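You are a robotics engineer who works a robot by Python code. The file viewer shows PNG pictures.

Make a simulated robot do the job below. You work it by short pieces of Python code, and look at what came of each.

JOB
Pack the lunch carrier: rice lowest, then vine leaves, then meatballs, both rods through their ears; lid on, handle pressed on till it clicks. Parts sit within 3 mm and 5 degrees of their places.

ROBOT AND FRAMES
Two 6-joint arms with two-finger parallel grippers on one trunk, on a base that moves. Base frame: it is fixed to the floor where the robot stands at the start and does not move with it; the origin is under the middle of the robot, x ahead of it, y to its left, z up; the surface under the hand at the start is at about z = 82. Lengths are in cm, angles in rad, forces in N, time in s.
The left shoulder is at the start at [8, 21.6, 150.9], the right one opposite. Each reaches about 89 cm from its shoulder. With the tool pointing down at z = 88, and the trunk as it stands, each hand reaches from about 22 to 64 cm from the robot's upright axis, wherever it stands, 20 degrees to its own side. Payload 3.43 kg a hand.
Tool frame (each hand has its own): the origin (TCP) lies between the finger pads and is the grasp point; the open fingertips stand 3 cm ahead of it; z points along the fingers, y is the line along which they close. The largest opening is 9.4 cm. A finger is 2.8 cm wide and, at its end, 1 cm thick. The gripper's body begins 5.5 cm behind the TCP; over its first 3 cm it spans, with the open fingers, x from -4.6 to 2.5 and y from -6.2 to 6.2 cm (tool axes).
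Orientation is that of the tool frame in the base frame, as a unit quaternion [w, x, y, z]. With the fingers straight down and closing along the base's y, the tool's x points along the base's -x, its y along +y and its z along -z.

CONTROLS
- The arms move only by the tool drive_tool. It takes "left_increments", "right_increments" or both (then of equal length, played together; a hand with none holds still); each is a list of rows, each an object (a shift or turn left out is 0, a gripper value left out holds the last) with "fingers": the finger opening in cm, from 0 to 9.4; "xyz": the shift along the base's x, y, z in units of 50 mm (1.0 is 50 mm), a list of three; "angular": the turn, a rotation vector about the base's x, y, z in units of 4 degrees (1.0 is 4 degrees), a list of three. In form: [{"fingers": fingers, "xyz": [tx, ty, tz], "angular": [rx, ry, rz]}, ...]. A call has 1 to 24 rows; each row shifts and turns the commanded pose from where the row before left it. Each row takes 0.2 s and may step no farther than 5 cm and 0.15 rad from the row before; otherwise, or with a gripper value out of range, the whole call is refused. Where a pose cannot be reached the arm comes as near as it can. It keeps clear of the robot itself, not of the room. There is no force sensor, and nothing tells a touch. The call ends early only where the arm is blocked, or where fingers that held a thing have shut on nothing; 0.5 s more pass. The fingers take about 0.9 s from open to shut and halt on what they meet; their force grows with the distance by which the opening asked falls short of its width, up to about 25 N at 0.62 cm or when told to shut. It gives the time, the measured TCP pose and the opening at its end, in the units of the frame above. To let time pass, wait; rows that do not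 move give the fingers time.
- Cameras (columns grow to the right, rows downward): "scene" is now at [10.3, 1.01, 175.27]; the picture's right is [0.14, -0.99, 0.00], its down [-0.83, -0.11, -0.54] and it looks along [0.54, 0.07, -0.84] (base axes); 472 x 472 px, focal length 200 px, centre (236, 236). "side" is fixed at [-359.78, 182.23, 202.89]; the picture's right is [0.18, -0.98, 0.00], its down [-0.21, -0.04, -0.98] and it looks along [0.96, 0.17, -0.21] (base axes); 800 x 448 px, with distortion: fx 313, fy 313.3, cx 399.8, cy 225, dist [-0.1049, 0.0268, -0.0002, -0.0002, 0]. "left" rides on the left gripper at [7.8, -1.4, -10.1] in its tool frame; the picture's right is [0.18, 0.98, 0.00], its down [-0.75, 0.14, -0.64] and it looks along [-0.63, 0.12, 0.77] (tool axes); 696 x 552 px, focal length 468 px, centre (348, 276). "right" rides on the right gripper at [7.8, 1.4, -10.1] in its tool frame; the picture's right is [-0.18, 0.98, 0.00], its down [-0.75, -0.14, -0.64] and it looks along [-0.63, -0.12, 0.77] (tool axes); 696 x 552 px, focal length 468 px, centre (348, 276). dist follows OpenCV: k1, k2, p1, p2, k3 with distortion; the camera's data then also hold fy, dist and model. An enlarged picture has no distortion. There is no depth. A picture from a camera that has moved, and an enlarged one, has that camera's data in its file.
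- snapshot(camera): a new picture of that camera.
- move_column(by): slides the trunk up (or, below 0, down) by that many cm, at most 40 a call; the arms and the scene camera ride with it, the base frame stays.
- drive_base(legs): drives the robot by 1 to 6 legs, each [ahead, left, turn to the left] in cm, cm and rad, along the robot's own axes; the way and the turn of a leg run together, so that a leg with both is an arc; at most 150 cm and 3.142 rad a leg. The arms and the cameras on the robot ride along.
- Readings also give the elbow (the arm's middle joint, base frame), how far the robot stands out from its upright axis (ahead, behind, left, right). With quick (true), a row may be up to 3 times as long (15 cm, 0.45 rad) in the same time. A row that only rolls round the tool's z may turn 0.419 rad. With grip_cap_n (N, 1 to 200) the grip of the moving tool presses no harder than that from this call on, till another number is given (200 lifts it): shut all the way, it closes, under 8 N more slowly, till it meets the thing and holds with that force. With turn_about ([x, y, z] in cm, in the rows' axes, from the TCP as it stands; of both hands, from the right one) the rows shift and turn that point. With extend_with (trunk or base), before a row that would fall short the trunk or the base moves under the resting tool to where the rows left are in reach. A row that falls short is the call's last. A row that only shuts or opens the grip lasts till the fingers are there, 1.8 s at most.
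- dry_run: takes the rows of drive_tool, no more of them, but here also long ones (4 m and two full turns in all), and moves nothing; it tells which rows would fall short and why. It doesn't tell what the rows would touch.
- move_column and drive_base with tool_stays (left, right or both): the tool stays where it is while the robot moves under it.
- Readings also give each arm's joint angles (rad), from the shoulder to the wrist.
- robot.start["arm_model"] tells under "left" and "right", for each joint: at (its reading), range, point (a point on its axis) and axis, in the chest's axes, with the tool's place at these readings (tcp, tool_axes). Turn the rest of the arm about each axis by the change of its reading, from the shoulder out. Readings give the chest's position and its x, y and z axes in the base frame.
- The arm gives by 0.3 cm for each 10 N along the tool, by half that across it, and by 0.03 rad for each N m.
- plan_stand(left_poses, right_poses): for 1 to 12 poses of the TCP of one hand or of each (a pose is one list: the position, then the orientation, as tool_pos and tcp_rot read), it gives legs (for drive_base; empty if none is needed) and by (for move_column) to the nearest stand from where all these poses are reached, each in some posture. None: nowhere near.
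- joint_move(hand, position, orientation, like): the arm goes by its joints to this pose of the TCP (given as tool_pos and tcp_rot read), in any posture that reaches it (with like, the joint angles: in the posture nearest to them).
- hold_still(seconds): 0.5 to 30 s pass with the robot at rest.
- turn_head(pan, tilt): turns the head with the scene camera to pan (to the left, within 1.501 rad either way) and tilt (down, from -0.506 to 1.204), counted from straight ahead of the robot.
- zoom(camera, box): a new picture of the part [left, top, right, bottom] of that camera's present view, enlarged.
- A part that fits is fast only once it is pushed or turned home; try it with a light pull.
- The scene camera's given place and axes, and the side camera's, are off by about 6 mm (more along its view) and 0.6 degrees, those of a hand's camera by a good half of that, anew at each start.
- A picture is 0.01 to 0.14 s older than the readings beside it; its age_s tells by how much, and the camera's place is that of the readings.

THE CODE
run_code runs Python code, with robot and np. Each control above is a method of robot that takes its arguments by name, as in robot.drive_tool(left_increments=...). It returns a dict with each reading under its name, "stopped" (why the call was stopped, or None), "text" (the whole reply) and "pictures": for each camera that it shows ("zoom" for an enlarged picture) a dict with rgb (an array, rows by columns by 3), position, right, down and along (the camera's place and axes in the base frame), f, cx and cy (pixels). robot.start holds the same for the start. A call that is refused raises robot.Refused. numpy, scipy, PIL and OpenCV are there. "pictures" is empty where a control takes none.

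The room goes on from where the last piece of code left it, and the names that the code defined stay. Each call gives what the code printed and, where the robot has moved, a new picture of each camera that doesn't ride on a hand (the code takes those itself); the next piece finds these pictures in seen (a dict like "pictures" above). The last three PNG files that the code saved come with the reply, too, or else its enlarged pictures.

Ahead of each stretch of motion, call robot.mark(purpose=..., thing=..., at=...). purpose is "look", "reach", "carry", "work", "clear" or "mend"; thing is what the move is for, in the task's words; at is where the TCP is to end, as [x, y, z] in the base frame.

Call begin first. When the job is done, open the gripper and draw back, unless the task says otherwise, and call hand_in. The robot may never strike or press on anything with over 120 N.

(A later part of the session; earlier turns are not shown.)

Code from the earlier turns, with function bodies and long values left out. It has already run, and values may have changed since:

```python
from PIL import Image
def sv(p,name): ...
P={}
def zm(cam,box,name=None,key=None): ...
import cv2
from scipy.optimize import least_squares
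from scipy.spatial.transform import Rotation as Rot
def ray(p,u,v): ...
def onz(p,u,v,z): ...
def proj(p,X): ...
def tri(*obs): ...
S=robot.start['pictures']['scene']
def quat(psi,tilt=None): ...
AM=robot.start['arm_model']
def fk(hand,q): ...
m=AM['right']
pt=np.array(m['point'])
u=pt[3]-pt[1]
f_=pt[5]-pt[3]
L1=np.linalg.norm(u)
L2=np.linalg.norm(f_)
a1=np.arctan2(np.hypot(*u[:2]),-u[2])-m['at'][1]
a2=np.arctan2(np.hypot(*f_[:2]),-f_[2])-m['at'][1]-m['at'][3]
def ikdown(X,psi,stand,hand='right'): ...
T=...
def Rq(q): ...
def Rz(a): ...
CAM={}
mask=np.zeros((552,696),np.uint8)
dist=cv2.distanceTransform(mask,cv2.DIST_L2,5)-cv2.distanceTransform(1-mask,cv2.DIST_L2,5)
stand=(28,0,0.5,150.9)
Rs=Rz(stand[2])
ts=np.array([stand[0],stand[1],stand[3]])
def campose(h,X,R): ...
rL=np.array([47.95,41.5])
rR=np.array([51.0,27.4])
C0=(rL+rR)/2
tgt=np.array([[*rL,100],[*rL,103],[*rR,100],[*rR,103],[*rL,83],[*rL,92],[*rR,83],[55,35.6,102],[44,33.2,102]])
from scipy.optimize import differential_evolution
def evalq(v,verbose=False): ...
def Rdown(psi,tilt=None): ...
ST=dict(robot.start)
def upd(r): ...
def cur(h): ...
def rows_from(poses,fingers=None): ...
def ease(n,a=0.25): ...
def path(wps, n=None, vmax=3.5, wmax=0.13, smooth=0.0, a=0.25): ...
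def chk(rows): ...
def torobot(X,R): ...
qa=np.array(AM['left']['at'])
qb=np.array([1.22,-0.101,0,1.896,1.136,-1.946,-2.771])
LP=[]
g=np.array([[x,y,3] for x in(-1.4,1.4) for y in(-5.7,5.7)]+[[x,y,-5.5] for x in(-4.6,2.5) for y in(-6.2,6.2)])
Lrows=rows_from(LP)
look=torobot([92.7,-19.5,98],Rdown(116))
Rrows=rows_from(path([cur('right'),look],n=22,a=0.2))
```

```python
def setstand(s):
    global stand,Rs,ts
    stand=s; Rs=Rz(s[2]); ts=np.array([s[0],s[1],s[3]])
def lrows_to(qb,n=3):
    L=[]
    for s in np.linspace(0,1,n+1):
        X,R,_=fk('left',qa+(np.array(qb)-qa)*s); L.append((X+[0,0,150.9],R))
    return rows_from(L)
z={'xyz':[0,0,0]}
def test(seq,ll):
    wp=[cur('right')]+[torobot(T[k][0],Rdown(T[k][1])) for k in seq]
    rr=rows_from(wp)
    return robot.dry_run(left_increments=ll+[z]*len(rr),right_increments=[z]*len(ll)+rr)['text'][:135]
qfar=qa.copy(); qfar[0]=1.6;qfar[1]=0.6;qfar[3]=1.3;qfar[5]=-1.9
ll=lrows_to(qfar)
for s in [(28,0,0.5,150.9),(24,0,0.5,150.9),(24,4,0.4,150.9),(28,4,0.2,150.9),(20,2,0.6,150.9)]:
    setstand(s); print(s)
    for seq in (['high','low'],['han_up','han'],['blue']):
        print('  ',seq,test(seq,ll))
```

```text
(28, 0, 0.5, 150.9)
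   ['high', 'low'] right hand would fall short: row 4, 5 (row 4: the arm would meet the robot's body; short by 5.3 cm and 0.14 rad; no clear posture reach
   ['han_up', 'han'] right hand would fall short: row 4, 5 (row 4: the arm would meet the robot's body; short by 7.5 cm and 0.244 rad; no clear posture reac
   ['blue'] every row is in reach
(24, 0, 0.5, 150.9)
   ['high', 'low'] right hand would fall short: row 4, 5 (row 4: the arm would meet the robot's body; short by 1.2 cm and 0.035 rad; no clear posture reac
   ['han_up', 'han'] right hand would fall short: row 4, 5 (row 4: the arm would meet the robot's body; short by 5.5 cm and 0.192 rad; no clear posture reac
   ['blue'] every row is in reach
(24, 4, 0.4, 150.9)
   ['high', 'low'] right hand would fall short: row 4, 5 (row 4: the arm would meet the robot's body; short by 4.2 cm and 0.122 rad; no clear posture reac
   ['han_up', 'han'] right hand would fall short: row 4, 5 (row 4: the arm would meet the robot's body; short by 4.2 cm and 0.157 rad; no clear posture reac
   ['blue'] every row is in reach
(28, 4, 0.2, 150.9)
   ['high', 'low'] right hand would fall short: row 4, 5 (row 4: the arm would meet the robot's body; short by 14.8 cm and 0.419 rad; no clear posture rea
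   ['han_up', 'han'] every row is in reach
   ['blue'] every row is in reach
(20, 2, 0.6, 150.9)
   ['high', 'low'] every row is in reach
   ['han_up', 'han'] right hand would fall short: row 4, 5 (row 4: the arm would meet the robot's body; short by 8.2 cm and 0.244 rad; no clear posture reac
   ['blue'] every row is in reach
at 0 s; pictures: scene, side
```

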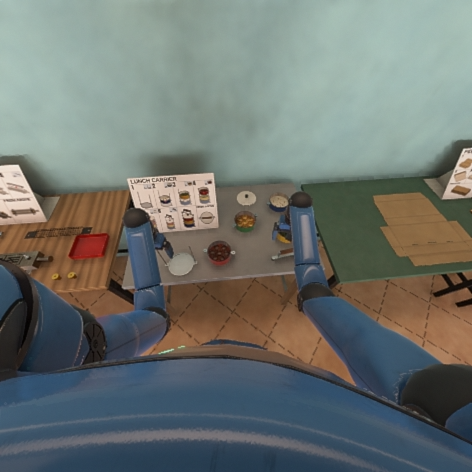

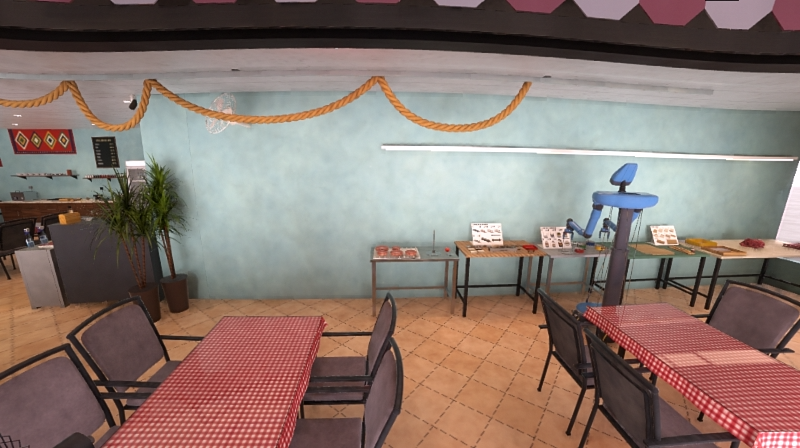

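```python
import time
t0=time.time()
res=[]
for th in (0.3,0.4,0.5,0.6):
  for x in (14,17,20,23,26):
    for y in (-9,-6,-3,0,3,6):
        s=(x,y,th,150.9)
        ql,sl,rl=ikdown(*T['low'],s); qb_,sb,rb=ikdown(*T['blue'],s); qd,sd,rd=ikdown(*T['lid'],s); qh,sh,rh=ikdown(*T['han'],s)
        if ql[0]<-0.95 or rl>58 or rb>60 or rd>68: continue
        setstand(s)
        a=test(['han_up','han'],[]); b=test(['high','low'],ll)
        print(s[:3],'yaw %.2f r_low %.1f r_blue %.1f r_lid %.1f han yaw %.2f r %.1f'%(ql[0],rl,rb,rd,qh[0],rh),'|',a[a.find('short by'):][:16] if 'short' in a else 'ok','|',b[b.find('short by'):][:16] if 'short' in b else 'ok')
print(time.time()-t0)
```

```text
(17, 0, 0.5) yaw -0.87 r_low 49.3 r_blue 56.7 r_lid 67.7 han yaw 0.63 r 26.9 | ok | ok
(17, 3, 0.5) yaw -0.86 r_low 46.3 r_blue 56.8 r_lid 66.8 han yaw 0.74 r 27.5 | ok | ok
(17, 6, 0.5) yaw -0.85 r_low 43.4 r_blue 57.1 r_lid 66.1 han yaw 0.84 r 28.3 | ok | ok
(20, -6, 0.5) yaw -0.95 r_low 54.7 r_blue 53.9 r_lid 67.2 han yaw 0.39 r 23.8 | ok | short by 0.3 cm 
(20, -3, 0.5) yaw -0.94 r_low 51.7 r_blue 53.7 r_lid 66.0 han yaw 0.52 r 23.7 | short by 0.5 cm  | ok
(20, 0, 0.5) yaw -0.93 r_low 48.8 r_blue 53.7 r_lid 64.9 han yaw 0.65 r 23.9 | short by 2.3 cm  | ok
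(20, 3, 0.5) yaw -0.92 r_low 45.8 r_blue 53.8 r_lid 64.0 han yaw 0.77 r 24.5 | short by 3.9 cm  | ok
(20, 6, 0.5) yaw -0.91 r_low 42.8 r_blue 54.1 r_lid 63.2 han yaw 0.88 r 25.5 | short by 5.1 cm  | ok
(14, 3, 0.6) yaw -0.72 r_low 44.9 r_blue 58.5 r_lid 67.9 han yaw 0.89 r 29.4 | ok | ok
(14, 6, 0.6) yaw -0.70 r_low 42.0 r_blue 58.9 r_lid 67.2 han yaw 0.98 r 30.4 | ok | ok
(17, -6, 0.6) yaw -0.81 r_low 53.2 r_blue 55.4 r_lid 67.9 han yaw 0.57 r 25.3 | ok | ok
(17, -3, 0.6) yaw -0.81 r_low 50.2 r_blue 55.3 r_lid 66.8 han yaw 0.69 r 25.4 | short by 1.4 cm  | ok
(17, 0, 0.6) yaw -0.80 r_low 47.2 r_blue 55.3 r_lid 65.8 han yaw 0.81 r 25.8 | short by 2.9 cm  | ok
(17, 3, 0.6) yaw -0.78 r_low 44.3 r_blue 55.5 r_lid 65.0 han yaw 0.92 r 26.6 | short by 3.8 cm  | ok
(17, 6, 0.6) yaw -0.77 r_low 41.3 r_blue 55.9 r_lid 64.3 han yaw 1.02 r 27.7 | short by 1.6 cm  | ok
(20, -9, 0.6) yaw -0.88 r_low 55.8 r_blue 52.6 r_lid 66.4 han yaw 0.43 r 22.6 | ok | short by 1.5 cm 
(20, -6, 0.6) yaw -0.87 r_low 52.8 r_blue 52.4 r_lid 65.1 han yaw 0.57 r 22.3 | short by 2.3 cm  | ok
(20, -3, 0.6) yaw -0.87 r_low 49.8 r_blue 52.3 r_lid 64.0 han yaw 0.70 r 22.4 | short by 4.6 cm  | ok
(20, 0, 0.6) yaw -0.86 r_low 46.8 r_blue 52.3 r_lid 63.0 han yaw 0.83 r 22.9 | short by 6.8 cm  | ok
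(20, 3, 0.6) yaw -0.85 r_low 43.8 r_blue 52.5 r_lid 62.1 han yaw 0.96 r 23.7 | short by 8.8 cm  | ok
(20, 6, 0.6) yaw -0.84 r_low 40.8 r_blue 53.0 r_lid 61.3 han yaw 1.07 r 25.0 | short by 10.7 cm | ok
(23, -9, 0.6) yaw -0.93 r_low 55.6 r_blue 49.7 r_lid 63.7 han yaw 0.41 r 19.6 | short by 1.1 cm  | short by 1.4 cm 
(23, -6, 0.6) yaw -0.93 r_low 52.6 r_blue 49.4 r_lid 62.4 han yaw 0.56 r 19.3 | short by 3.9 cm  | ok
(23, -3, 0.6) yaw -0.93 r_low 49.6 r_blue 49.3 r_lid 61.2 han yaw 0.72 r 19.4 | short by 6.7 cm  | ok
(23, 0, 0.6) yaw -0.92 r_low 46.6 r_blue 49.3 r_lid 60.1 han yaw 0.87 r 20.0 | short by 9.1 cm  | ok
(23, 3, 0.6) yaw -0.92 r_low 43.6 r_blue 49.6 r_lid 59.2 han yaw 1.01 r 21.0 | short by 11.4 cm | ok
(23, 6, 0.6) yaw -0.92 r_low 40.6 r_blue 50.0 r_lid 58.4 han yaw 1.13 r 22.3 | short by 13.7 cm | short by 2.3 cm 
7.546159982681274
at 0 s; pictures: scene, side
```

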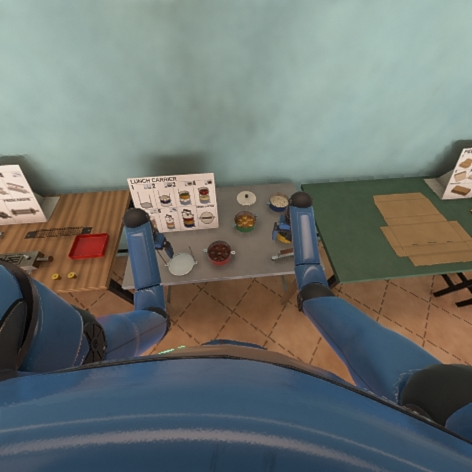

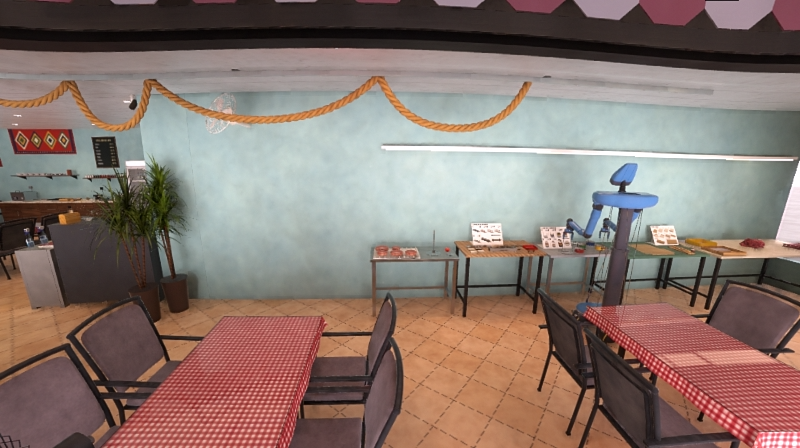

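```python
setstand((22,-4,0.64,150.9))
nv=np.array([0.977,0.213,0]); tv=np.array([-0.213,0.977,0])
def evalq2(v,verbose=False):
    c=evalq(v,verbose)
    q=[v[0],v[1],0,v[2],v[3],v[4],v[5]]
    X,R,pts=fk('left',q); X=Rs@X+ts;R=Rs@R
    G=g@R.T+X
    pen=np.minimum(np.maximum(0,103-G[:,2]),np.maximum(0,G@nv-41)).max()
    if verbose: print('minz',G[:,2].min(),'pen',pen)
    return c+20*pen
sols=[]
for seed in range(4):
    r=differential_evolution(evalq2,[(0.3,1.8),(-1,1.2),(0.4,2.4),(-1.6,1.6),(-1.93,-0.5),(-2.8,2.8)],seed=seed,maxiter=70,popsize=15,polish=False)
    print(r.fun); evalq2(r.x,True); sols.append(r.x)
```

```text
35.88243606324838
q [ 0.753  0.311  0.     1.359  1.094 -1.893  1.873] X [ 39.773  55.343 107.484] toolz [ 0.781 -0.417 -0.464] cam [ 36.922  61.671 118.047] az,el 114.75626378574924 31.050291392557266 dg,da 17.08793350289063 26.289710725605445 
 [[468.0, 161.0], [506.0, 134.0], [597.0, 136.0], [636.0, 113.0], [340.0, 254.0], [394.0, 215.0], [451.0, 221.0], [530.0, 53.0], [604.0, 211.0]] [ 59.791  69.378  92.4    60.    129.788 101.66   48.135  52.     45.597] elbow [ 18.103  32.431 117.548] wrist [ 23.759  63.888 117.012]
minz 103.15555594054533 pen 0.0
42.75257425914474
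q [ 0.805  0.287  0.     1.489  1.322 -1.828  2.455] X [ 39.812  56.846 114.232] toolz [ 0.905 -0.316 -0.285] cam [ 34.376  65.603 121.547] az,el 115.8582141657983 31.898424927730368 dg,da 18.609064793562 27.326756113059332 
 [[336.0, 292.0], [368.0, 282.0], [431.0, 307.0], [459.0, 300.0], [203.0, 334.0], [265.0, 314.0], [308.0, 338.0], [400.0, 233.0], [421.0, 362.0]] [ 91.197 104.984  60.119  32.157  30.757  60.394  41.     90.891  29.788] elbow [ 17.256  31.75  117.208] wrist [ 21.264  63.334 120.074]
minz 108.53148568313215 pen 0.0
37.802078081863556
q [ 0.811  0.266  0.     1.369  1.184 -1.911  1.818] X [ 37.915  54.29  107.561] toolz [ 0.83  -0.413 -0.376] cam [ 33.918  60.696 117.697] az,el 120.65564232303137 30.114456377199254 dg,da 17.306147899775258 27.426385566949154 
 [[438.0, 157.0], [471.0, 125.0], [567.0, 138.0], [601.0, 112.0], [324.0, 268.0], [373.0, 220.0], [435.0, 236.0], [493.0, 59.0], [576.0, 202.0]] [ 86.713  85.895  72.713  95.    114.    119.254  55.922  58.     32.2  ] elbow [ 17.087  31.056 116.926] wrist [ 20.911  62.75  115.279]
minz 103.54965759955411 pen 0.0
44.07992034158181
q [ 0.827  0.368  0.     1.486  1.191 -1.85   2.646] X [ 38.339  60.537 115.147] toolz [ 0.871 -0.256 -0.419] cam [ 33.331  69.4   122.637] az,el 114.79306680638877 30.45532444405025 dg,da 22.708984340011384 27.79390261614911 
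 [[357.0, 282.0], [388.0, 280.0], [436.0, 312.0], [462.0, 312.0], [226.0, 291.0], [288.0, 287.0], [315.0, 315.0], [424.0, 240.0], [417.0, 360.0]] [103.788  97.969  57.529  30.757  36.55   91.     66.     65.513  32.   ] elbow [ 17.222  34.444 118.432] wrist [ 20.483  65.798 123.734]
minz 109.07569634840664 pen 0.0
at 0 s; pictures: none, as the robot has not moved
```

```python
qb=np.array([0.80,0.33,0,1.37,1.15,-1.89,1.92])
evalq2(qb[[0,1,3,4,5,6]],True)
def boxd(Pt,lo,hi): return np.linalg.norm(np.maximum(0,np.maximum(np.array(lo)-Pt,Pt-np.array(hi))),axis=-1).min()
rods=np.array([[*r_,z_] for r_ in (rL,rR) for z_ in np.linspace(83,100,18)])
def clear(X,R,w=9.4):
    Pt=(rods-X)@R
    return min(boxd(Pt,[-1.5,w/2,-5.5],[1.5,w/2+2,3]),boxd(Pt,[-1.5,-w/2-2,-5.5],[1.5,-w/2,3]),boxd(Pt,[-4.6,-6.2,-15],[2.5,6.2,-5.5]),boxd(Pt,[2.5,-4,-15],[11,4,-8]))
LP=[]
for s in ease(18,0.15):
    q=qa+(qb-qa)*s; q[1]=qa[1]+(qb[1]-qa[1])*(1-(1-s)**2); q[3]=qa[3]+(qb[3]-qa[3])*s**1.4
    X,R,_=fk('left',q); LP.append((X+[0,0,150.9],R))
print([ (float(round((g@R.T+X)[:,2].min(),1)),float(round(clear(X,R),1))) for X,R in LP])
print(np.array([X for X,R in LP])[::3])
Lrows=rows_from(LP); print(chk(Lrows))
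th=stand[2]
Vm=lambda th:np.array([[np.sin(th),-(1-np.cos(th))],[1-np.cos(th),np.sin(th)]])/th
leg=np.linalg.solve(Vm(th),stand[:2]); print(leg)
print([float(round(clear(Rz(th*s)@LP[-1][0]+np.r_[Vm(th*s)@leg*s,0],Rz(th*s)@LP[-1][1]),1)) for s in np.linspace(0.01,1,10)])
look=torobot([92.7,-19.5,98],Rdown(116)); print(look[0])
Rrows=rows_from(path([cur('right'),look],n=18,a=0.25)); print(chk(Rrows))
print(robot.dry_run(left_increments=Lrows,right_increments=Rrows)['text'])
ll2=lrows_to(qb)
T['high']=([44,33.2,107.5],102)
for seq in (['blue','bl_up','high','low'],['yel_up','yel'],['red']): print(seq,test(seq,ll2))
```

```text
q [ 0.8   0.33  0.    1.37  1.15 -1.89  1.92] X [ 38.593  57.235 109.546] toolz [ 0.825 -0.372 -0.425] cam [ 34.902  63.514 119.875] az,el 116.62940469675058 31.436989268652013 dg,da 19.166355602659817 27.32696867170298 
 [[467.0, 187.0], [501.0, 163.0], [586.0, 170.0], [621.0, 150.0], [348.0, 271.0], [400.0, 234.0], [452.0, 247.0], [524.0, 95.0], [590.0, 236.0]] [ 46.738  41.56   60.997  75.    112.591  90.498  36.55   94.     18.2  ] elbow [ 17.507  33.17  117.835] wrist [ 21.679  64.86  118.265]
minz 105.29187150115581 pen 0.0
[(101.6, 2.6), (101.7, 2.6), (101.8, 2.6), (101.9, 2.6), (102.0, 2.5), (102.1, 2.5), (102.1, 2.4), (102.1, 2.5), (102.1, 2.8), (102.3, 3.4), (102.6, 4.3), (103.1, 5.3), (103.8, 6.3), (104.6, 7.3), (105.6, 8.4), (106.0, 9.1), (105.6, 8.8), (105.4, 8.3), (105.3, 8.2)]
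[[ 44.46   37.42  104.61 ]
 [ 46.196  37.532 105.572]
 [ 48.472  37.682 106.752]
 [ 49.825  37.855 107.664]
 [ 50.38   38.154 108.461]
 [ 50.233  38.722 109.19 ]
 [ 49.878  39.207 109.546]]
(18, np.float64(1.02), np.float64(0.189))
[ 19.964 -10.903]
[8.1, 7.7, 7.9, 8.8, 9.1, 9.9, 11.1, 12.5, 13.9, 15.4]
[ 47.452 -54.654  98.   ]
(18, np.float64(3.15), np.float64(0.103))
every row is in reach
['blue', 'bl_up', 'high', 'low'] every row is in reach
['yel_up', 'yel'] every row is in reach
['red'] every row is in reach
at 0 s; pictures: scene, side
```

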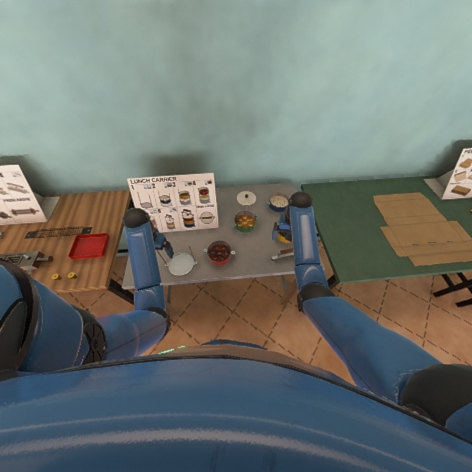

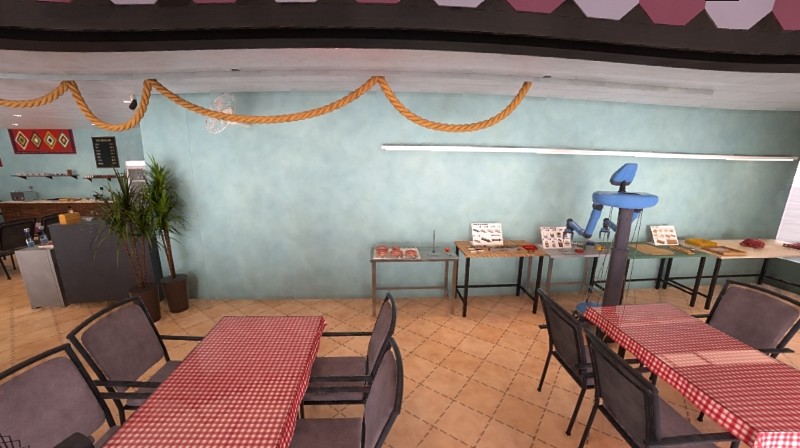

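```python
LP=[]
for s in ease(24,0.15):
    q=qa+(qb-qa)*s; q[1]=qa[1]+(qb[1]-qa[1])*(1-(1-s)**3); q[3]=qa[3]+(qb[3]-qa[3])*s**1.4
    X,R,_=fk('left',q); LP.append((X+[0,0,150.9],R))
print([float(round(clear(X,R),1)) for X,R in LP])
Lrows=rows_from(LP); Rrows=rows_from(path([cur('right'),look],n=24,a=0.25)); print(chk(Lrows),chk(Rrows))
d=robot.dry_run(left_increments=Lrows,right_increments=Rrows)['text']; print(d)
assert 'every row' in d
robot.mark(purpose='reach',thing='rice tin',at=[92.7,-19.5,98])
r=upd(robot.drive_tool(left_increments=Lrows,right_increments=Rrows)); print(r['text'])
if r['stopped'] is None:
    r=upd(robot.drive_base(legs=[[float(leg[0]),float(leg[1]),0.64]])); print(r['text'])
def snap(cam,name=None,key=None):
    p=robot.snapshot(camera=cam)['pictures'][cam]
    if cam in('left','right'): p['tool']=cur(cam)
    if name: sv(p,name)
    if key: P[key]=p
    return p
snap('left','a.png','l1'); snap('right','b.png','r1')
```

```text
[2.6, 2.6, 2.6, 2.8, 3.0, 3.3, 3.4, 3.4, 3.4, 3.2, 3.1, 3.1, 3.4, 3.9, 4.7, 5.5, 6.3, 7.1, 7.9, 8.7, 9.2, 8.9, 8.5, 8.3, 8.2]
(24, np.float64(1.11), np.float64(0.144)) (24, np.float64(2.37), np.float64(0.077))
every row is in reach
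t: 5.2
left_tool_pos: [50.02, 39.16, 109.43]
left_tcp_rot: [0.348, 0.793, -0.293, 0.406]
left_width: 9.4
left_joint angles: [0.799, 0.33, 0.0, 1.37, 1.148, -1.888, 1.92]
left_elbow: [18.7, 32.69, 117.79]
right_tool_pos: [47.46, -54.49, 98.09]
right_tcp_rot: [-0.001, -0.638, 0.77, 0.0]
right_width: 9.43
right_joint angles: [0.695, 0.463, 0.0, 1.178, 0.0, -1.639, -2.08]
right_elbow: [22.79, -33.81, 120.31]
left joints allow a turn about the tool's z of: [4.887, -1.047]
right joints allow a turn about the tool's z of: [5.061, -0.873]
trunk travel left (down, up): [-84.0, 0.0]
robot x, y, heading: [0.29, 0.12, -0.002]
stands out: [56.2, 33.2, 61.7, 64.6]
chest position: [-0.03, -0.09, 150.91]
chest axes: [[1.0, 0.0, -0.0002], [0.0, 1.0, 0.0], [0.0002, 0.0, 1.0]]
head pan, tilt: [0.138, 0.995]
t: 7.8
left_tool_pos: [38.35, 57.25, 109.53]
left_tcp_rot: [0.202, 0.844, -0.031, 0.496]
left_width: 9.4
left_joint angles: [0.799, 0.332, 0.0, 1.368, 1.147, -1.89, 1.918]
left_elbow: [17.46, 33.57, 118.01]
right_tool_pos: [92.23, -19.35, 98.06]
right_tcp_rot: [0.0, 0.847, -0.531, 0.001]
right_width: 9.43
right_joint angles: [0.695, 0.463, 0.0, 1.178, -0.002, -1.639, -2.079]
right_elbow: [60.24, -17.73, 120.32]
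trunk travel left (down, up): [-84.0, 0.0]
robot x, y, heading: [21.53, -3.87, 0.639]
stands out: [56.1, 36.8, 61.7, 64.5]
chest position: [21.65, -4.03, 150.89]
chest axes: [[0.8026, 0.5966, 0.0013], [-0.5966, 0.8026, -0.0003], [-0.0012, -0.0006, 1.0]]
head pan, tilt: [0.138, 0.995]
at 8 s; pictures: scene, side, a.png, b.png
```

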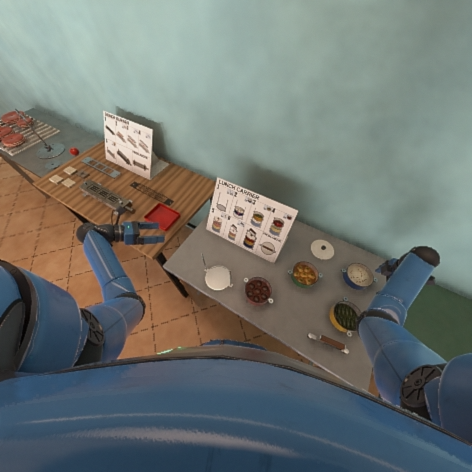

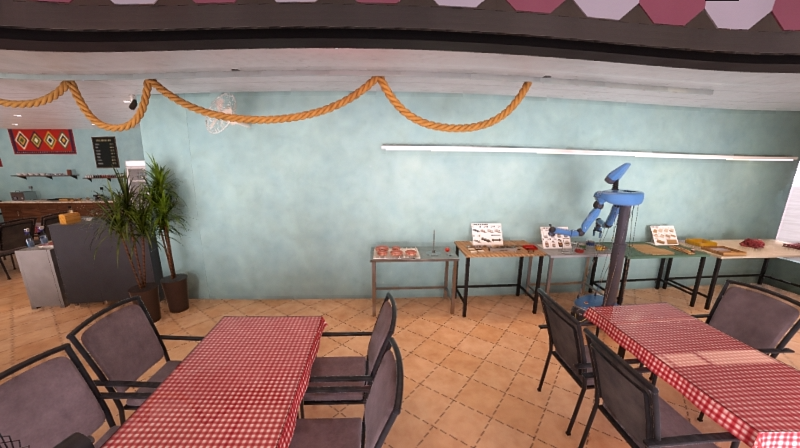

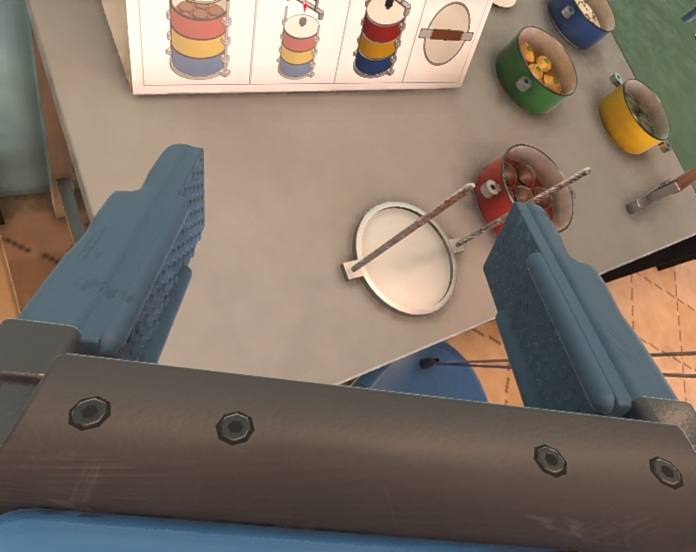

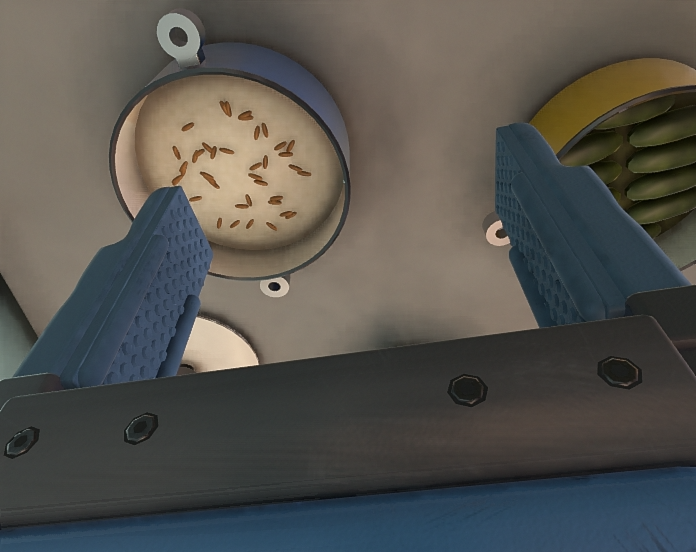

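```python
def zm(cam,box,name=None,key=None):
    p=robot.zoom(camera=cam,box=[int(b) for b in box])['pictures']['zoom']
    if cam in('left','right'): p['tool']=cur(cam)
    if name: sv(p,name)
    if key: P[key]=p
    return p
def show(k): print(k,{a:v for a,v in P[k].items() if a not in('rgb','tool')})
zm('right',[60,0,438,300],'a.png','rblue')
zm('left',[445,130,610,260],'b.png','ltips')
zm('left',[325,185,500,325],'c.png','lbase1')
for k in('r1','rblue','l1','ltips','lbase1'): show(k)
for h,k in (('left','l1'),('right','r1')):
    t,R=cur(h); p=P[k]
    print(R.T@(p['position']-t), R.T@np.stack([p['right'],p['down'],p['along']],1))
```

```text
r1 {'position': array([ 94.24, -27.11, 108.06]), 'right': array([-0.965, -0.263, -0.001]), 'down': array([-0.203,  0.741,  0.641]), 'along': array([-0.168,  0.618, -0.768]), 'f': 467.8, 'cx': 348.0, 'cy': 276.0, 'age_s': 0.023}
rblue {'position': array([ 94.24, -27.11, 108.06]), 'right': array([-0.965, -0.263, -0.001]), 'down': array([-0.203,  0.741,  0.641]), 'along': array([-0.168,  0.618, -0.768]), 'f': 860.7, 'cx': 530.2, 'cy': 507.8, 'age_s': 0.023}
l1 {'position': array([ 34.2 ,  63.34, 120.  ]), 'right': array([-0.156, -0.873,  0.462]), 'down': array([-0.947, -0.001, -0.321]), 'along': array([ 0.28 , -0.487, -0.827]), 'f': 467.8, 'cx': 348.0, 'cy': 276.0, 'age_s': 0.025}
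ltips {'position': array([ 34.2 ,  63.34, 120.  ]), 'right': array([-0.156, -0.873,  0.462]), 'down': array([-0.947, -0.001, -0.321]), 'along': array([ 0.28 , -0.487, -0.827]), 'f': 1973.1, 'cx': -409.2, 'cy': 617.7, 'age_s': 0.025}
lbase1 {'position': array([ 34.2 ,  63.34, 120.  ]), 'right': array([-0.156, -0.873,  0.462]), 'down': array([-0.947, -0.001, -0.321]), 'along': array([ 0.28 , -0.487, -0.827]), 'f': 1844.3, 'cx': 93.7, 'cy': 358.8, 'age_s': 0.025}
[  7.697  -1.285 -10.15 ] [[ 0.184 -0.752 -0.633]
 [ 0.983  0.141  0.119]
 [-0.001 -0.644  0.765]]
[ 7.877  1.561 -9.988] [[-0.183 -0.754 -0.631]
 [ 0.983 -0.141 -0.118]
 [-0.    -0.642  0.767]]
at 8 s; pictures: a.png, b.png, c.png
```

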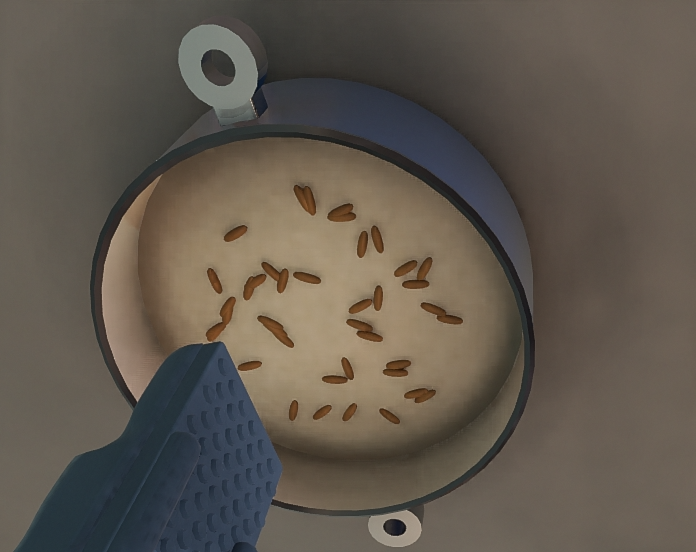

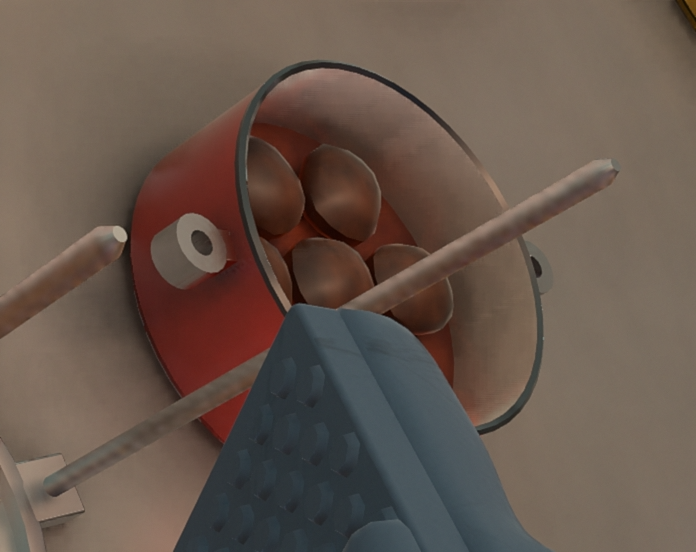

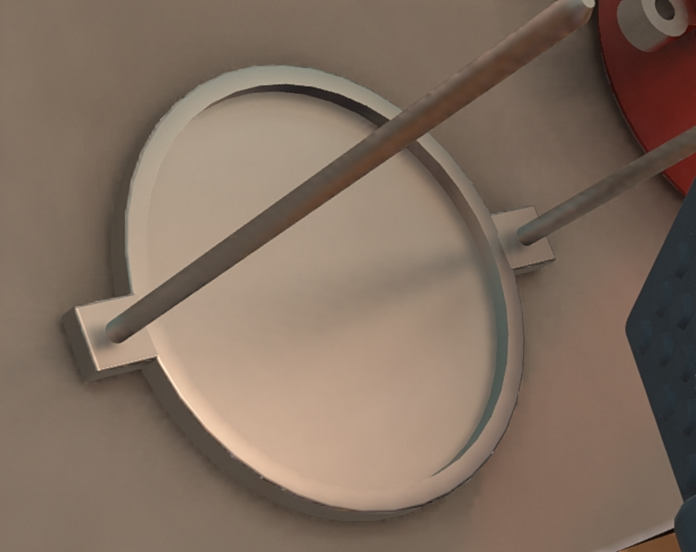

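```python
zm('scene',[195,240,280,320],'a.png','s1base')
zm('scene',[300,228,385,305],'b.png','s1blue')
zm('scene',[298,290,372,364],'c.png','s1yel')
show('s1base')
```

```text
s1base {'position': array([ 29.21,   2.85, 175.29]), 'right': array([ 0.701, -0.713,  0.001]), 'down': array([-0.597, -0.587, -0.546]), 'along': array([ 0.39 ,  0.383, -0.838]), 'f': 1112.5, 'cx': 227.7, 'cy': -8.3, 'age_s': 0.035}
at 8 s; pictures: a.png, b.png, c.png
```

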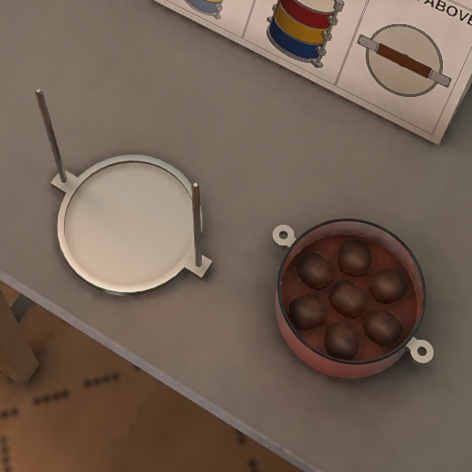

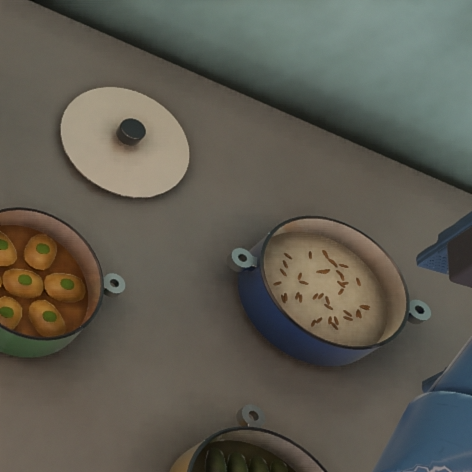

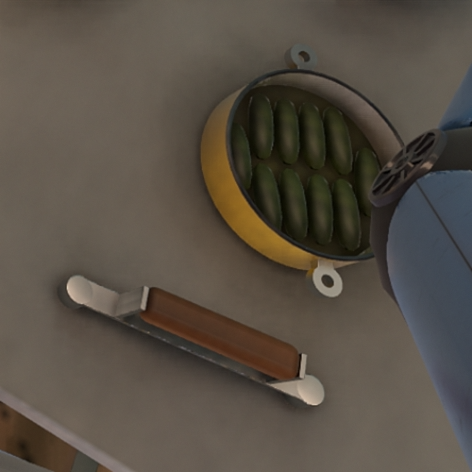

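```python
print('tipL',tri((P['lbase'],568,509),(P['ltips'],119,235),(P['s1base'],39,91)))
print('tipR',tri((P['sbase'],307,109),(P['ltips'],615,166),(P['s1base'],196,185)))
print('baseL',tri((P['lbase'],509,211),(P['sbase'],131,257),(P['lbase1'],115,333),(P['s1base'],63,180)))
print('baseR',tri((P['lbase'],124,222),(P['sbase'],357,242),(P['lbase1'],524,237),(P['s1base'],198,265)))
print('blue earL',tri((P['rblue'],395,527),(P['s1blue'],242,258),(P['sblue'],260,157)))
print('blue earR',tri((P['rblue'],218,68),(P['s1blue'],420,311)))
print('yel ear1',tri((P['ryel'],143,177),(P['s1yel'],327,281)))
print('yel ear2',tri((P['ryel'],523,461),(P['s1yel'],303,56),(P['s1blue'],253,415),(P['r1'],502,233)))
print('red earL',tri((P['sred'],96,210),(P['s1base'],283,235),(P['ltips'],202,242)))
print('red earR',tri((P['sred'],363,232),(P['s1base'],422,351)))
print('han1',tri((P['rhan'],582,91),(P['s1yel'],79,289)))
print('han2',tri((P['rhan'],84,430),(P['s1yel'],312,390)))
print('knob',tri((P['sblue'],111,104),(P['s1blue'],132,129)))
from scipy.ndimage import map_coordinates, gaussian_filter
def circ(c,r,R=np.eye(3),ang=None,n=72):
    a=np.linspace(0,2*np.pi,n,endpoint=False) if ang is None else np.radians(np.linspace(ang[0],ang[1],n))
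    return np.array(c)+ (np.stack([np.cos(a),np.sin(a),0*a],1)*r)@R.T
def overlay(p,curves,name,scale=2,crop=None,pts=None):
    im=cv2.resize(p['rgb'],None,fx=scale,fy=scale,interpolation=cv2.INTER_CUBIC).copy()
    cols=[(0,255,0),(255,0,255),(0,255,255),(255,255,0),(255,80,80),(80,80,255)]
    for i,c in enumerate(curves):
        for u,v in proj(p,c):
            if abs(u)<5000 and abs(v)<5000: cv2.circle(im,(int(round((u*scale-.5)*16)),int(round((v*scale-.5)*16))),16,cols[i%6],-1,cv2.LINE_AA,4)
    if pts is not None:
        for u,v in pts: cv2.circle(im,(int(round((u*scale-.5)*16)),int(round((v*scale-.5)*16))),12,(255,0,0),-1,cv2.LINE_AA,4)
    if crop: im=im[crop[1]*scale:crop[3]*scale,crop[0]*scale:crop[2]*scale]
    Image.fromarray(im).save(name)
def fitc(p,uvs,z):
    Q=np.array([onz(p,u,v,z)[:2] for u,v in uvs])
    A=np.c_[2*Q,np.ones(len(Q))]; s=np.linalg.lstsq(A,(Q**2).sum(1),rcond=None)[0]
    r=np.sqrt(s[2]+s[0]**2+s[1]**2)
    return s[:2],round(r,3),round(float(np.std(np.linalg.norm(Q-s[:2],axis=1))),3)
rim=[(91,290),(104,222),(150,165),(270,124),(400,152),(490,232),(535,340),(515,425),(450,488),(340,516),(280,509),(120,392)]
rice=[(139,262),(148,205),(160,325),(300,456),(370,461),(450,440),(500,395),(521,340)]
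for z_ in (86,86.3,86.6):
    print(z_,onz(P['rblue'],395,527,z_),onz(P['rblue'],218,68,z_),np.linalg.norm(onz(P['rblue'],395,527,z_)-onz(P['rblue'],218,68,z_)))
for z_ in (86.8,87,87.3,87.6): print(z_,fitc(P['rblue'],rim,z_))
for z_ in (84,84.5,85,85.5): print('rice',z_,fitc(P['rblue'],rice,z_))
for z_ in (82,82.3): print('bottom',z_,fitc(P['rblue'],[(205,114),(270,82),(320,78),(400,96),(470,146),(515,212),(531,270)],z_))
```

```text
tipL (array([ 47.495,  41.099, 100.298]), [0.18, 0.27, 0.16])
tipR (array([ 50.541,  27.049, 100.269]), [0.2, 0.28, 0.09])
baseL (array([47.473, 41.19 , 83.642]), [0.18, 0.19, 0.27, 0.02])
baseR (array([50.516, 27.295, 83.45 ]), [0.35, 0.21, 0.29, 0.13])
blue earL (array([93.524, -6.981, 85.561]), [0.11, 0.31, 0.22])
blue earR (array([100.187, -20.092,  84.645]), [0.21, 0.21])
yel ear1 (array([ 67.545, -21.284,  89.421]), [0.2, 0.2])
yel ear2 (array([ 81.533, -14.342,  85.62 ]), [0.45, 0.25, 0.23, 0.17])
red earL (array([56.358, 23.027, 86.936]), [0.2, 0.03, 0.22])
red earR (array([56.826,  8.738, 87.674]), [0.03, 0.03])
han1 (array([ 59.411, -11.967,  80.646]), [0.06, 0.06])
han2 (array([ 61.444, -23.   ,  90.15 ]), [0.07, 0.07])
knob (array([95.737,  6.556, 88.28 ]), [0.03, 0.03])
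86 [93.631 -7.306 86.   ] [ 99.999 -20.348  86.   ] 14.514327548006943
86.3 [93.639 -7.575 86.3  ] [ 99.921 -20.44   86.3  ] 14.316943220518185
86.6 [93.648 -7.844 86.6  ] [ 99.842 -20.532  86.6  ] 14.119558893029419
86.8 (array([ 96.837, -13.903]), np.float64(6.045), 0.044)
87 (array([ 96.812, -14.027]), np.float64(5.988), 0.043)
87.3 (array([ 96.776, -14.214]), np.float64(5.903), 0.043)
87.6 (array([ 96.739, -14.4  ]), np.float64(5.818), 0.042)
rice 84 (array([ 96.752, -13.724]), np.float64(5.757), 0.091)
rice 84.5 (array([ 96.7  , -14.002]), np.float64(5.638), 0.089)
rice 85 (array([ 96.648, -14.28 ]), np.float64(5.518), 0.087)
rice 85.5 (array([ 96.595, -14.558]), np.float64(5.398), 0.085)
bottom 82 (array([ 96.895, -13.694]), np.float64(6.076), 0.021)
bottom 82.3 (array([ 96.864, -13.849]), np.float64(6.006), 0.021)
at 8 s; pictures: none, as the robot has not moved
```

```python
a=zm('right',[90,170,290,330],None,'rfA'); b=zm('right',[440,110,640,270],None,'rfB')
c=zm('left',[90,130,290,290],None,'lfA'); d=zm('left',[430,185,630,345],None,'lfB')
def toolcam(p,h):
    s=1 if h=='right' else -1
    q=dict(p); q['position']=np.array([7.8,1.4*s,-10.1]); A=NOM[h]; q['right'],q['down'],q['along']=A.T
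    return q
def orth(A):
    U,_,Vt=np.linalg.svd(A); return U@Vt
NOM={'right':orth(np.array([[-0.184,-0.753,-0.632],[0.983,-0.1405,-0.119],[0,-0.643,0.766]])),'left':orth(np.array([[0.184,-0.753,-0.632],[0.983,0.1405,0.119],[0,-0.643,0.766]]))}
def fing(w): 
    return [np.r_[np.linspace([1.4,y,-3],[1.4,y,3],13),np.linspace([1.4,y,3],[-1.4,y,3],8),np.linspace([-1.4,y,3],[-1.4,y,-3],13)] for y in(-w/2,w/2)]
ims=[]
for k,h in(('rfA','right'),('rfB','right'),('lfA','left'),('lfB','left')):
    overlay(toolcam(P[k],h),fing(9.4),'t.png',scale=1); ims.append(np.array(Image.open('t.png')))
import os; os.remove('t.png')
Image.fromarray(np.hstack(ims[:2])).save('a.png'); Image.fromarray(np.hstack(ims[2:])).save('b.png')
```

```text
at 8 s; pictures: a.png, b.png
```

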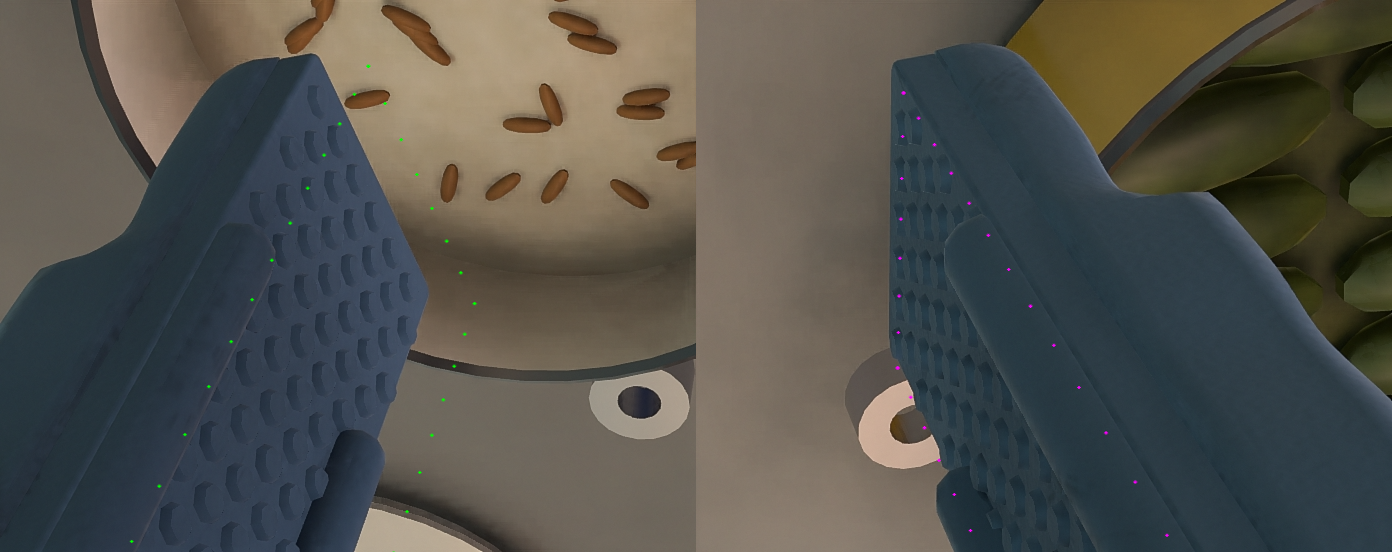

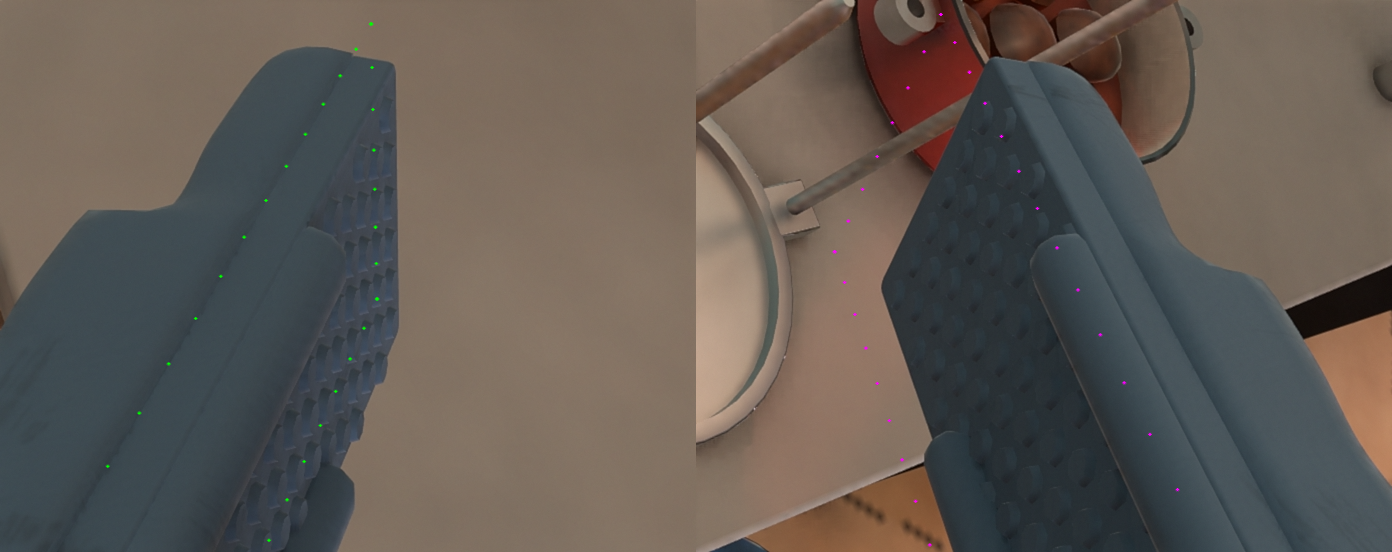

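```python
NP={'right':np.array([7.8,1.4,-10.1]),'left':np.array([7.8,-1.4,-10.1])}
def axes(p): return orth(np.stack([p['right'],p['down'],p['along']],1))
def besttool(st,h,p=None):
    Xs=[np.array(st[h+'_tool_pos'],float)];Rr=[Rq(st[h+'_tcp_rot'])]
    X,R,_=fk(h,st[h+'_joint angles']); Ca=orth(np.array(st['chest axes']).T)
    Xs.append(Ca@X+st['chest position']);Rr.append(Ca@R)
    if p is not None:
        R=axes(p)@NOM[h].T; Rr.append(R); Xs.append(p['position']-R@NP[h])
    return np.mean(Xs,0),orth(np.mean(Rr,0)),np.array(Xs)
STN={}
STN['l0']=('left',)+besttool(robot.start,'left',P['l0'])[:2]; STN['r0']=('right',)+besttool(robot.start,'right',P['r0'])[:2]
STN['l1']=('left',)+besttool(ST,'left',P['l1'])[:2]; STN['r1']=('right',)+besttool(ST,'right',P['r1'])[:2]
print(besttool(ST,'left',P['l1'])[2],besttool(ST,'right',P['r1'])[2])
STN['s0']=('scene',P['sbase']['position'],axes(P['sbase'])); STN['s1']=('scene',P['s1base']['position'],axes(P['s1base']))
STN['tr']=('right',np.zeros(3),np.eye(3)); STN['tl']=('left',np.zeros(3),np.eye(3))
NP['scene']=np.zeros(3);NOM['scene']=np.eye(3)
PAR={} # name:(init,sigma)
def par(n,v,s): v=np.atleast_1d(np.array(v,float)); PAR[n]=(v,np.broadcast_to(np.array(s,float),v.shape))
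for h in('left','right'): par('m_'+h,np.zeros(6),[.25]*3+[.005]*3)
par('m_scene',np.zeros(6),[.45,.45,.9]+[.008]*3)
for s in('l0','r0','l1','r1','s0','s1'): par('n_'+s,np.zeros(6),[.08]*3+[.0012]*3)
par('fin',[1.35,4.85,3.0],[.08,.12,.08]); par('scr',[2.5,-6.5,2,3.8],[.3,2,2,2])
par('zt',82,.5)
par('car',[49,34.2,1.785],[2,2,.2]); par('half',7.2,.5); par('rod',[.8,18],[1,2])
par('tin',[5.9,5,4.2],[1,1,1])
par('blue',[96.8,-14,2.02],[2,2,.2]);par('yel',[75.3,-18.5,.6],[2,2,.2]);par('red',[57,16,1.61],[2,2,.2]);par('green',[78.6,5.2,2.24],[2,2,.2]);par('han',[61,-18.6,1.95,2.5],[2,2,.2,2]);par('knob',[98.5,6.6,2.5],[3,3,2])
def cam_of(V,s):
    h,X,R=STN[s]; m=V['m_'+h]
    if 'n_'+s in V: n=V['n_'+s]; X=X+n[:3]; R=Rot.from_rotvec(n[3:]).as_matrix()@R
    return X+R@(NP[h]+m[:3]), R@Rot.from_rotvec(m[3:]).as_matrix()@NOM[h]
def withcam(p,c):
    q=dict(p); q['position']=c[0]; q['right'],q['down'],q['along']=c[1].T; return q
def end(V,o,sg,dz): c=V[o]; return np.array([c[0]+sg*V['half'][0]*np.cos(c[2]),c[1]+sg*V['half'][0]*np.sin(c[2]),V['zt'][0]+dz])
tip=lambda sg:(lambda V:end(V,'car',sg,V['rod'][1])); foot=lambda sg:(lambda V:end(V,'car',sg,V['rod'][0]))
ear=lambda o,sg:(lambda V:end(V,o,sg,V['tin'][2])); hend=lambda sg:(lambda V:end(V,'han',sg,V['han'][3]))
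knob=lambda V:V['knob']+[0,0,V['zt'][0]]
fc=lambda a,b:(lambda V:V['fin']*[a,b,1]); sc=lambda i,sg:(lambda V:np.array([V['scr'][0],sg*V['scr'][i],V['scr'][1]]))
OB=[('lbase','l0',tip(1),568,509,1.5),('ltips','l1',tip(1),119,235,2),('s1base','s1',tip(1),39,91,1),
('sbase','s0',tip(-1),307,109,1.5),('ltips','l1',tip(-1),615,166,2),('s1base','s1',tip(-1),196,185,1),
('lbase','l0',foot(1),509,212,2),('sbase','s0',foot(1),131,257,2),('lbase1','l1',foot(1),115,332,3),('s1base','s1',foot(1),63,180,1.5),
('lbase','l0',foot(-1),123,223,2),('sbase','s0',foot(-1),357,242,2),('lbase1','l1',foot(-1),524,236,3),('s1base','s1',foot(-1),198,264,1.5),
('rblue','r1',ear('blue',1),395,527,1),('s1blue','s1',ear('blue',1),242,258,1),('sblue','s0',ear('blue',1),260,157,1),('rblue','r1',ear('blue',-1),218,68,1),('s1blue','s1',ear('blue',-1),420,311,1),
('ryel','r0',ear('yel',-1),143,177,1.5),('s1yel','s1',ear('yel',-1),327,281,1),('ryel','r0',ear('yel',1),523,461,1.5),('s1yel','s1',ear('yel',1),303,56,1),('rfB','r1',ear('yel',1),215,425,2),
('sred','s0',ear('red',1),96,210,1.5),('s1base','s1',ear('red',1),283,235,1),('ltips','l1',ear('red',1),202,242,2),('sred','s0',ear('red',-1),363,232,1.5),('s1base','s1',ear('red',-1),422,351,1),
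('sblue','s0',ear('green',1),28,305,1),('sblue','s0',ear('green',-1),175,235,1),('s1blue','s1',ear('green',-1),115,283,1),
('rhan','r0',hend(1),582,91,2),('s1yel','s1',hend(1),79,289,1.5),('rhan','r0',hend(-1),85,430,2),('s1yel','s1',hend(-1),312,390,1.5),
('sblue','s0',knob,111,104,1.5),('s1blue','s1',knob,132,129,1.5),
('rfA','tr',fc(1,-1),316,56,3),('rfA','tr',fc(-1,-1),428,291,3),('rfB','tr',fc(1,1),197,64,3),('rfB','tr',fc(-1,1),194,345,5),
('lfA','tl',fc(1,-1),393,66,3),('lfA','tl',fc(-1,-1),398,328,5),('lfB','tl',fc(1,1),296,59,3),('lfB','tl',fc(-1,1),186,287,3),
('r0','tr',sc(3,-1),22,441,2),('r0','tr',sc(2,-1),141,428,2),('r0','tr',sc(2,1),467,390,2),('r0','tr',sc(3,1),619,372,2),
('l0','tl',sc(3,-1),90,412,2),('l0','tl',sc(2,-1),235,428,2),('l0','tl',sc(2,1),550,460,2),('l0','tl',sc(3,1),666,472,2)]
rimc=lambda o:(lambda V:(V[o][:2],V['zt'][0]+V['tin'][1],V['tin'][0]))
CO=[('rblue','r1',rimc('blue'),rim,0.06),('ryel','r0',rimc('yel'),[(125,328),(572,328),(340,159),(352,498)],0.06),('sred','s0',rimc('red'),[(114,218),(343,218),(232,119),(226,318)],0.08),
('ltips','l1',rimc('red'),[(320,60),(235,170),(545,330)],0.08),('s1base','s1',rimc('red'),[(279,290),(426,293),(347,219),(357,365)],0.08)]
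def unpack(x):
    V={};i=0
    for n,(v,s) in PAR.items(): V[n]=v+s*x[i:i+len(v)]; i+=len(v)
    return V
EXTRA=[]
def resid(x,verbose=False):
    V=unpack(x); C={s:cam_of(V,s) for s in STN}; out=[x]
    for k,s,fn,u,v,sg in OB:
        e=(proj(withcam(P[k],C[s]),fn(V))[0]-[u,v])/sg; out.append(e)
        if verbose and np.abs(e).max()>1.5: print(k,u,v,e*sg)
    for k,s,fn,uvs,sg in CO:
        c,z_,r_=fn(V); q=withcam(P[k],C[s])
        e=np.array([np.linalg.norm(onz(q,u,v,z_)[:2]-c)-r_ for u,v in uvs]); out.append(e/sg)
        if verbose: print(k,e)
    for fn in EXTRA: out.append(np.atleast_1d(fn(V)))
    return np.concatenate(out)
def BA(verbose=True):
    global V
    n=sum(len(v) for v,s in PAR.values())
    r=least_squares(resid,np.zeros(n),loss='soft_l1',f_scale=2.0); V=unpack(r.x)
    sd=np.sqrt(np.diag(np.linalg.inv(r.jac.T@r.jac))); i=0
    for k,(v,s) in PAR.items():
        if verbose: print(k,V[k],'+-',s*sd[i:i+len(v)])
        i+=len(v)
    resid(r.x,verbose); print('cost',r.cost)
BA()
def cal(k,s): return withcam(P[k],cam_of(V,s))
```

```text
[[ 38.35   57.25  109.53 ]
 [ 38.366  57.268 109.569]
 [ 38.21   57.145 109.495]] [[ 92.23  -19.35   98.06 ]
 [ 92.385 -19.469  98.263]
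 [ 92.111 -19.507  97.937]]
m_left [ 0.219 -0.323  0.246  0.003 -0.003  0.001] +- [0.078 0.036 0.118 0.002 0.002 0.002]
m_right [-0.339  0.225  0.047 -0.004  0.001  0.005] +- [0.074 0.041 0.118 0.002 0.002 0.002]
m_scene [-0.153 -0.145 -0.349 -0.001  0.004 -0.006] +- [0.241 0.232 0.243 0.002 0.002 0.002]
n_l0 [ 0.014  0.039 -0.006  0.    -0.     0.   ] +- [0.068 0.068 0.069 0.001 0.001 0.001]
n_r0 [ 0.023 -0.002 -0.022 -0.     0.    -0.   ] +- [0.067 0.068 0.07  0.001 0.001 0.001]
n_l1 [-0.025 -0.021 -0.007  0.     0.     0.   ] +- [0.072 0.073 0.072 0.001 0.001 0.001]
n_r1 [-0.013 -0.012  0.031 -0.     0.    -0.   ] +- [0.072 0.071 0.064 0.001 0.001 0.001]
n_s0 [ 0.014 -0.005 -0.023 -0.     0.     0.   ] +- [0.074 0.075 0.078 0.001 0.001 0.001]
n_s1 [-0.016  0.001  0.028 -0.    -0.    -0.   ] +- [0.074 0.074 0.078 0.001 0.001 0.001]
fin [1.367 4.829 2.959] +- [0.017 0.044 0.068]
scr [ 2.459 -6.508  2.177  3.968] +- [0.07  0.1   0.038 0.066]
zt [82.006] +- [0.365]
car [49.405 34.087  1.784] +- [0.072 0.063 0.003]
half [7.213] +- [0.017]
rod [ 0.759 17.816] +- [0.372 0.367]
tin [6.048 4.884 4.231] +- [0.02  0.368 0.367]
blue [ 96.598 -13.717   2.019] +- [0.077 0.079 0.004]
yel [ 75.657 -18.5     0.589] +- [0.072 0.073 0.004]
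red [57.265 15.704  1.622] +- [0.072 0.063 0.006]
green [79.097  5.021  2.249] +- [0.095 0.08  0.008]
han [ 61.428 -18.613   1.947   2.289] +- [0.092 0.078 0.004 0.399]
knob [98.601  6.492  3.532] +- [0.92  0.133 1.088]
rblue [-0.017  0.015 -0.004 -0.016  0.033 -0.065  0.024 -0.034 -0.103 -0.008  0.072  0.035]
ryel [-0.011 -0.002  0.045  0.017]
sred [ 0.047  0.054 -0.019 -0.02 ]
ltips [-0.029  0.1    0.092]
s1base [-0.143 -0.026 -0.062 -0.003]
cost 17.05592859418794
at 8 s; pictures: none, as the robot has not moved
```

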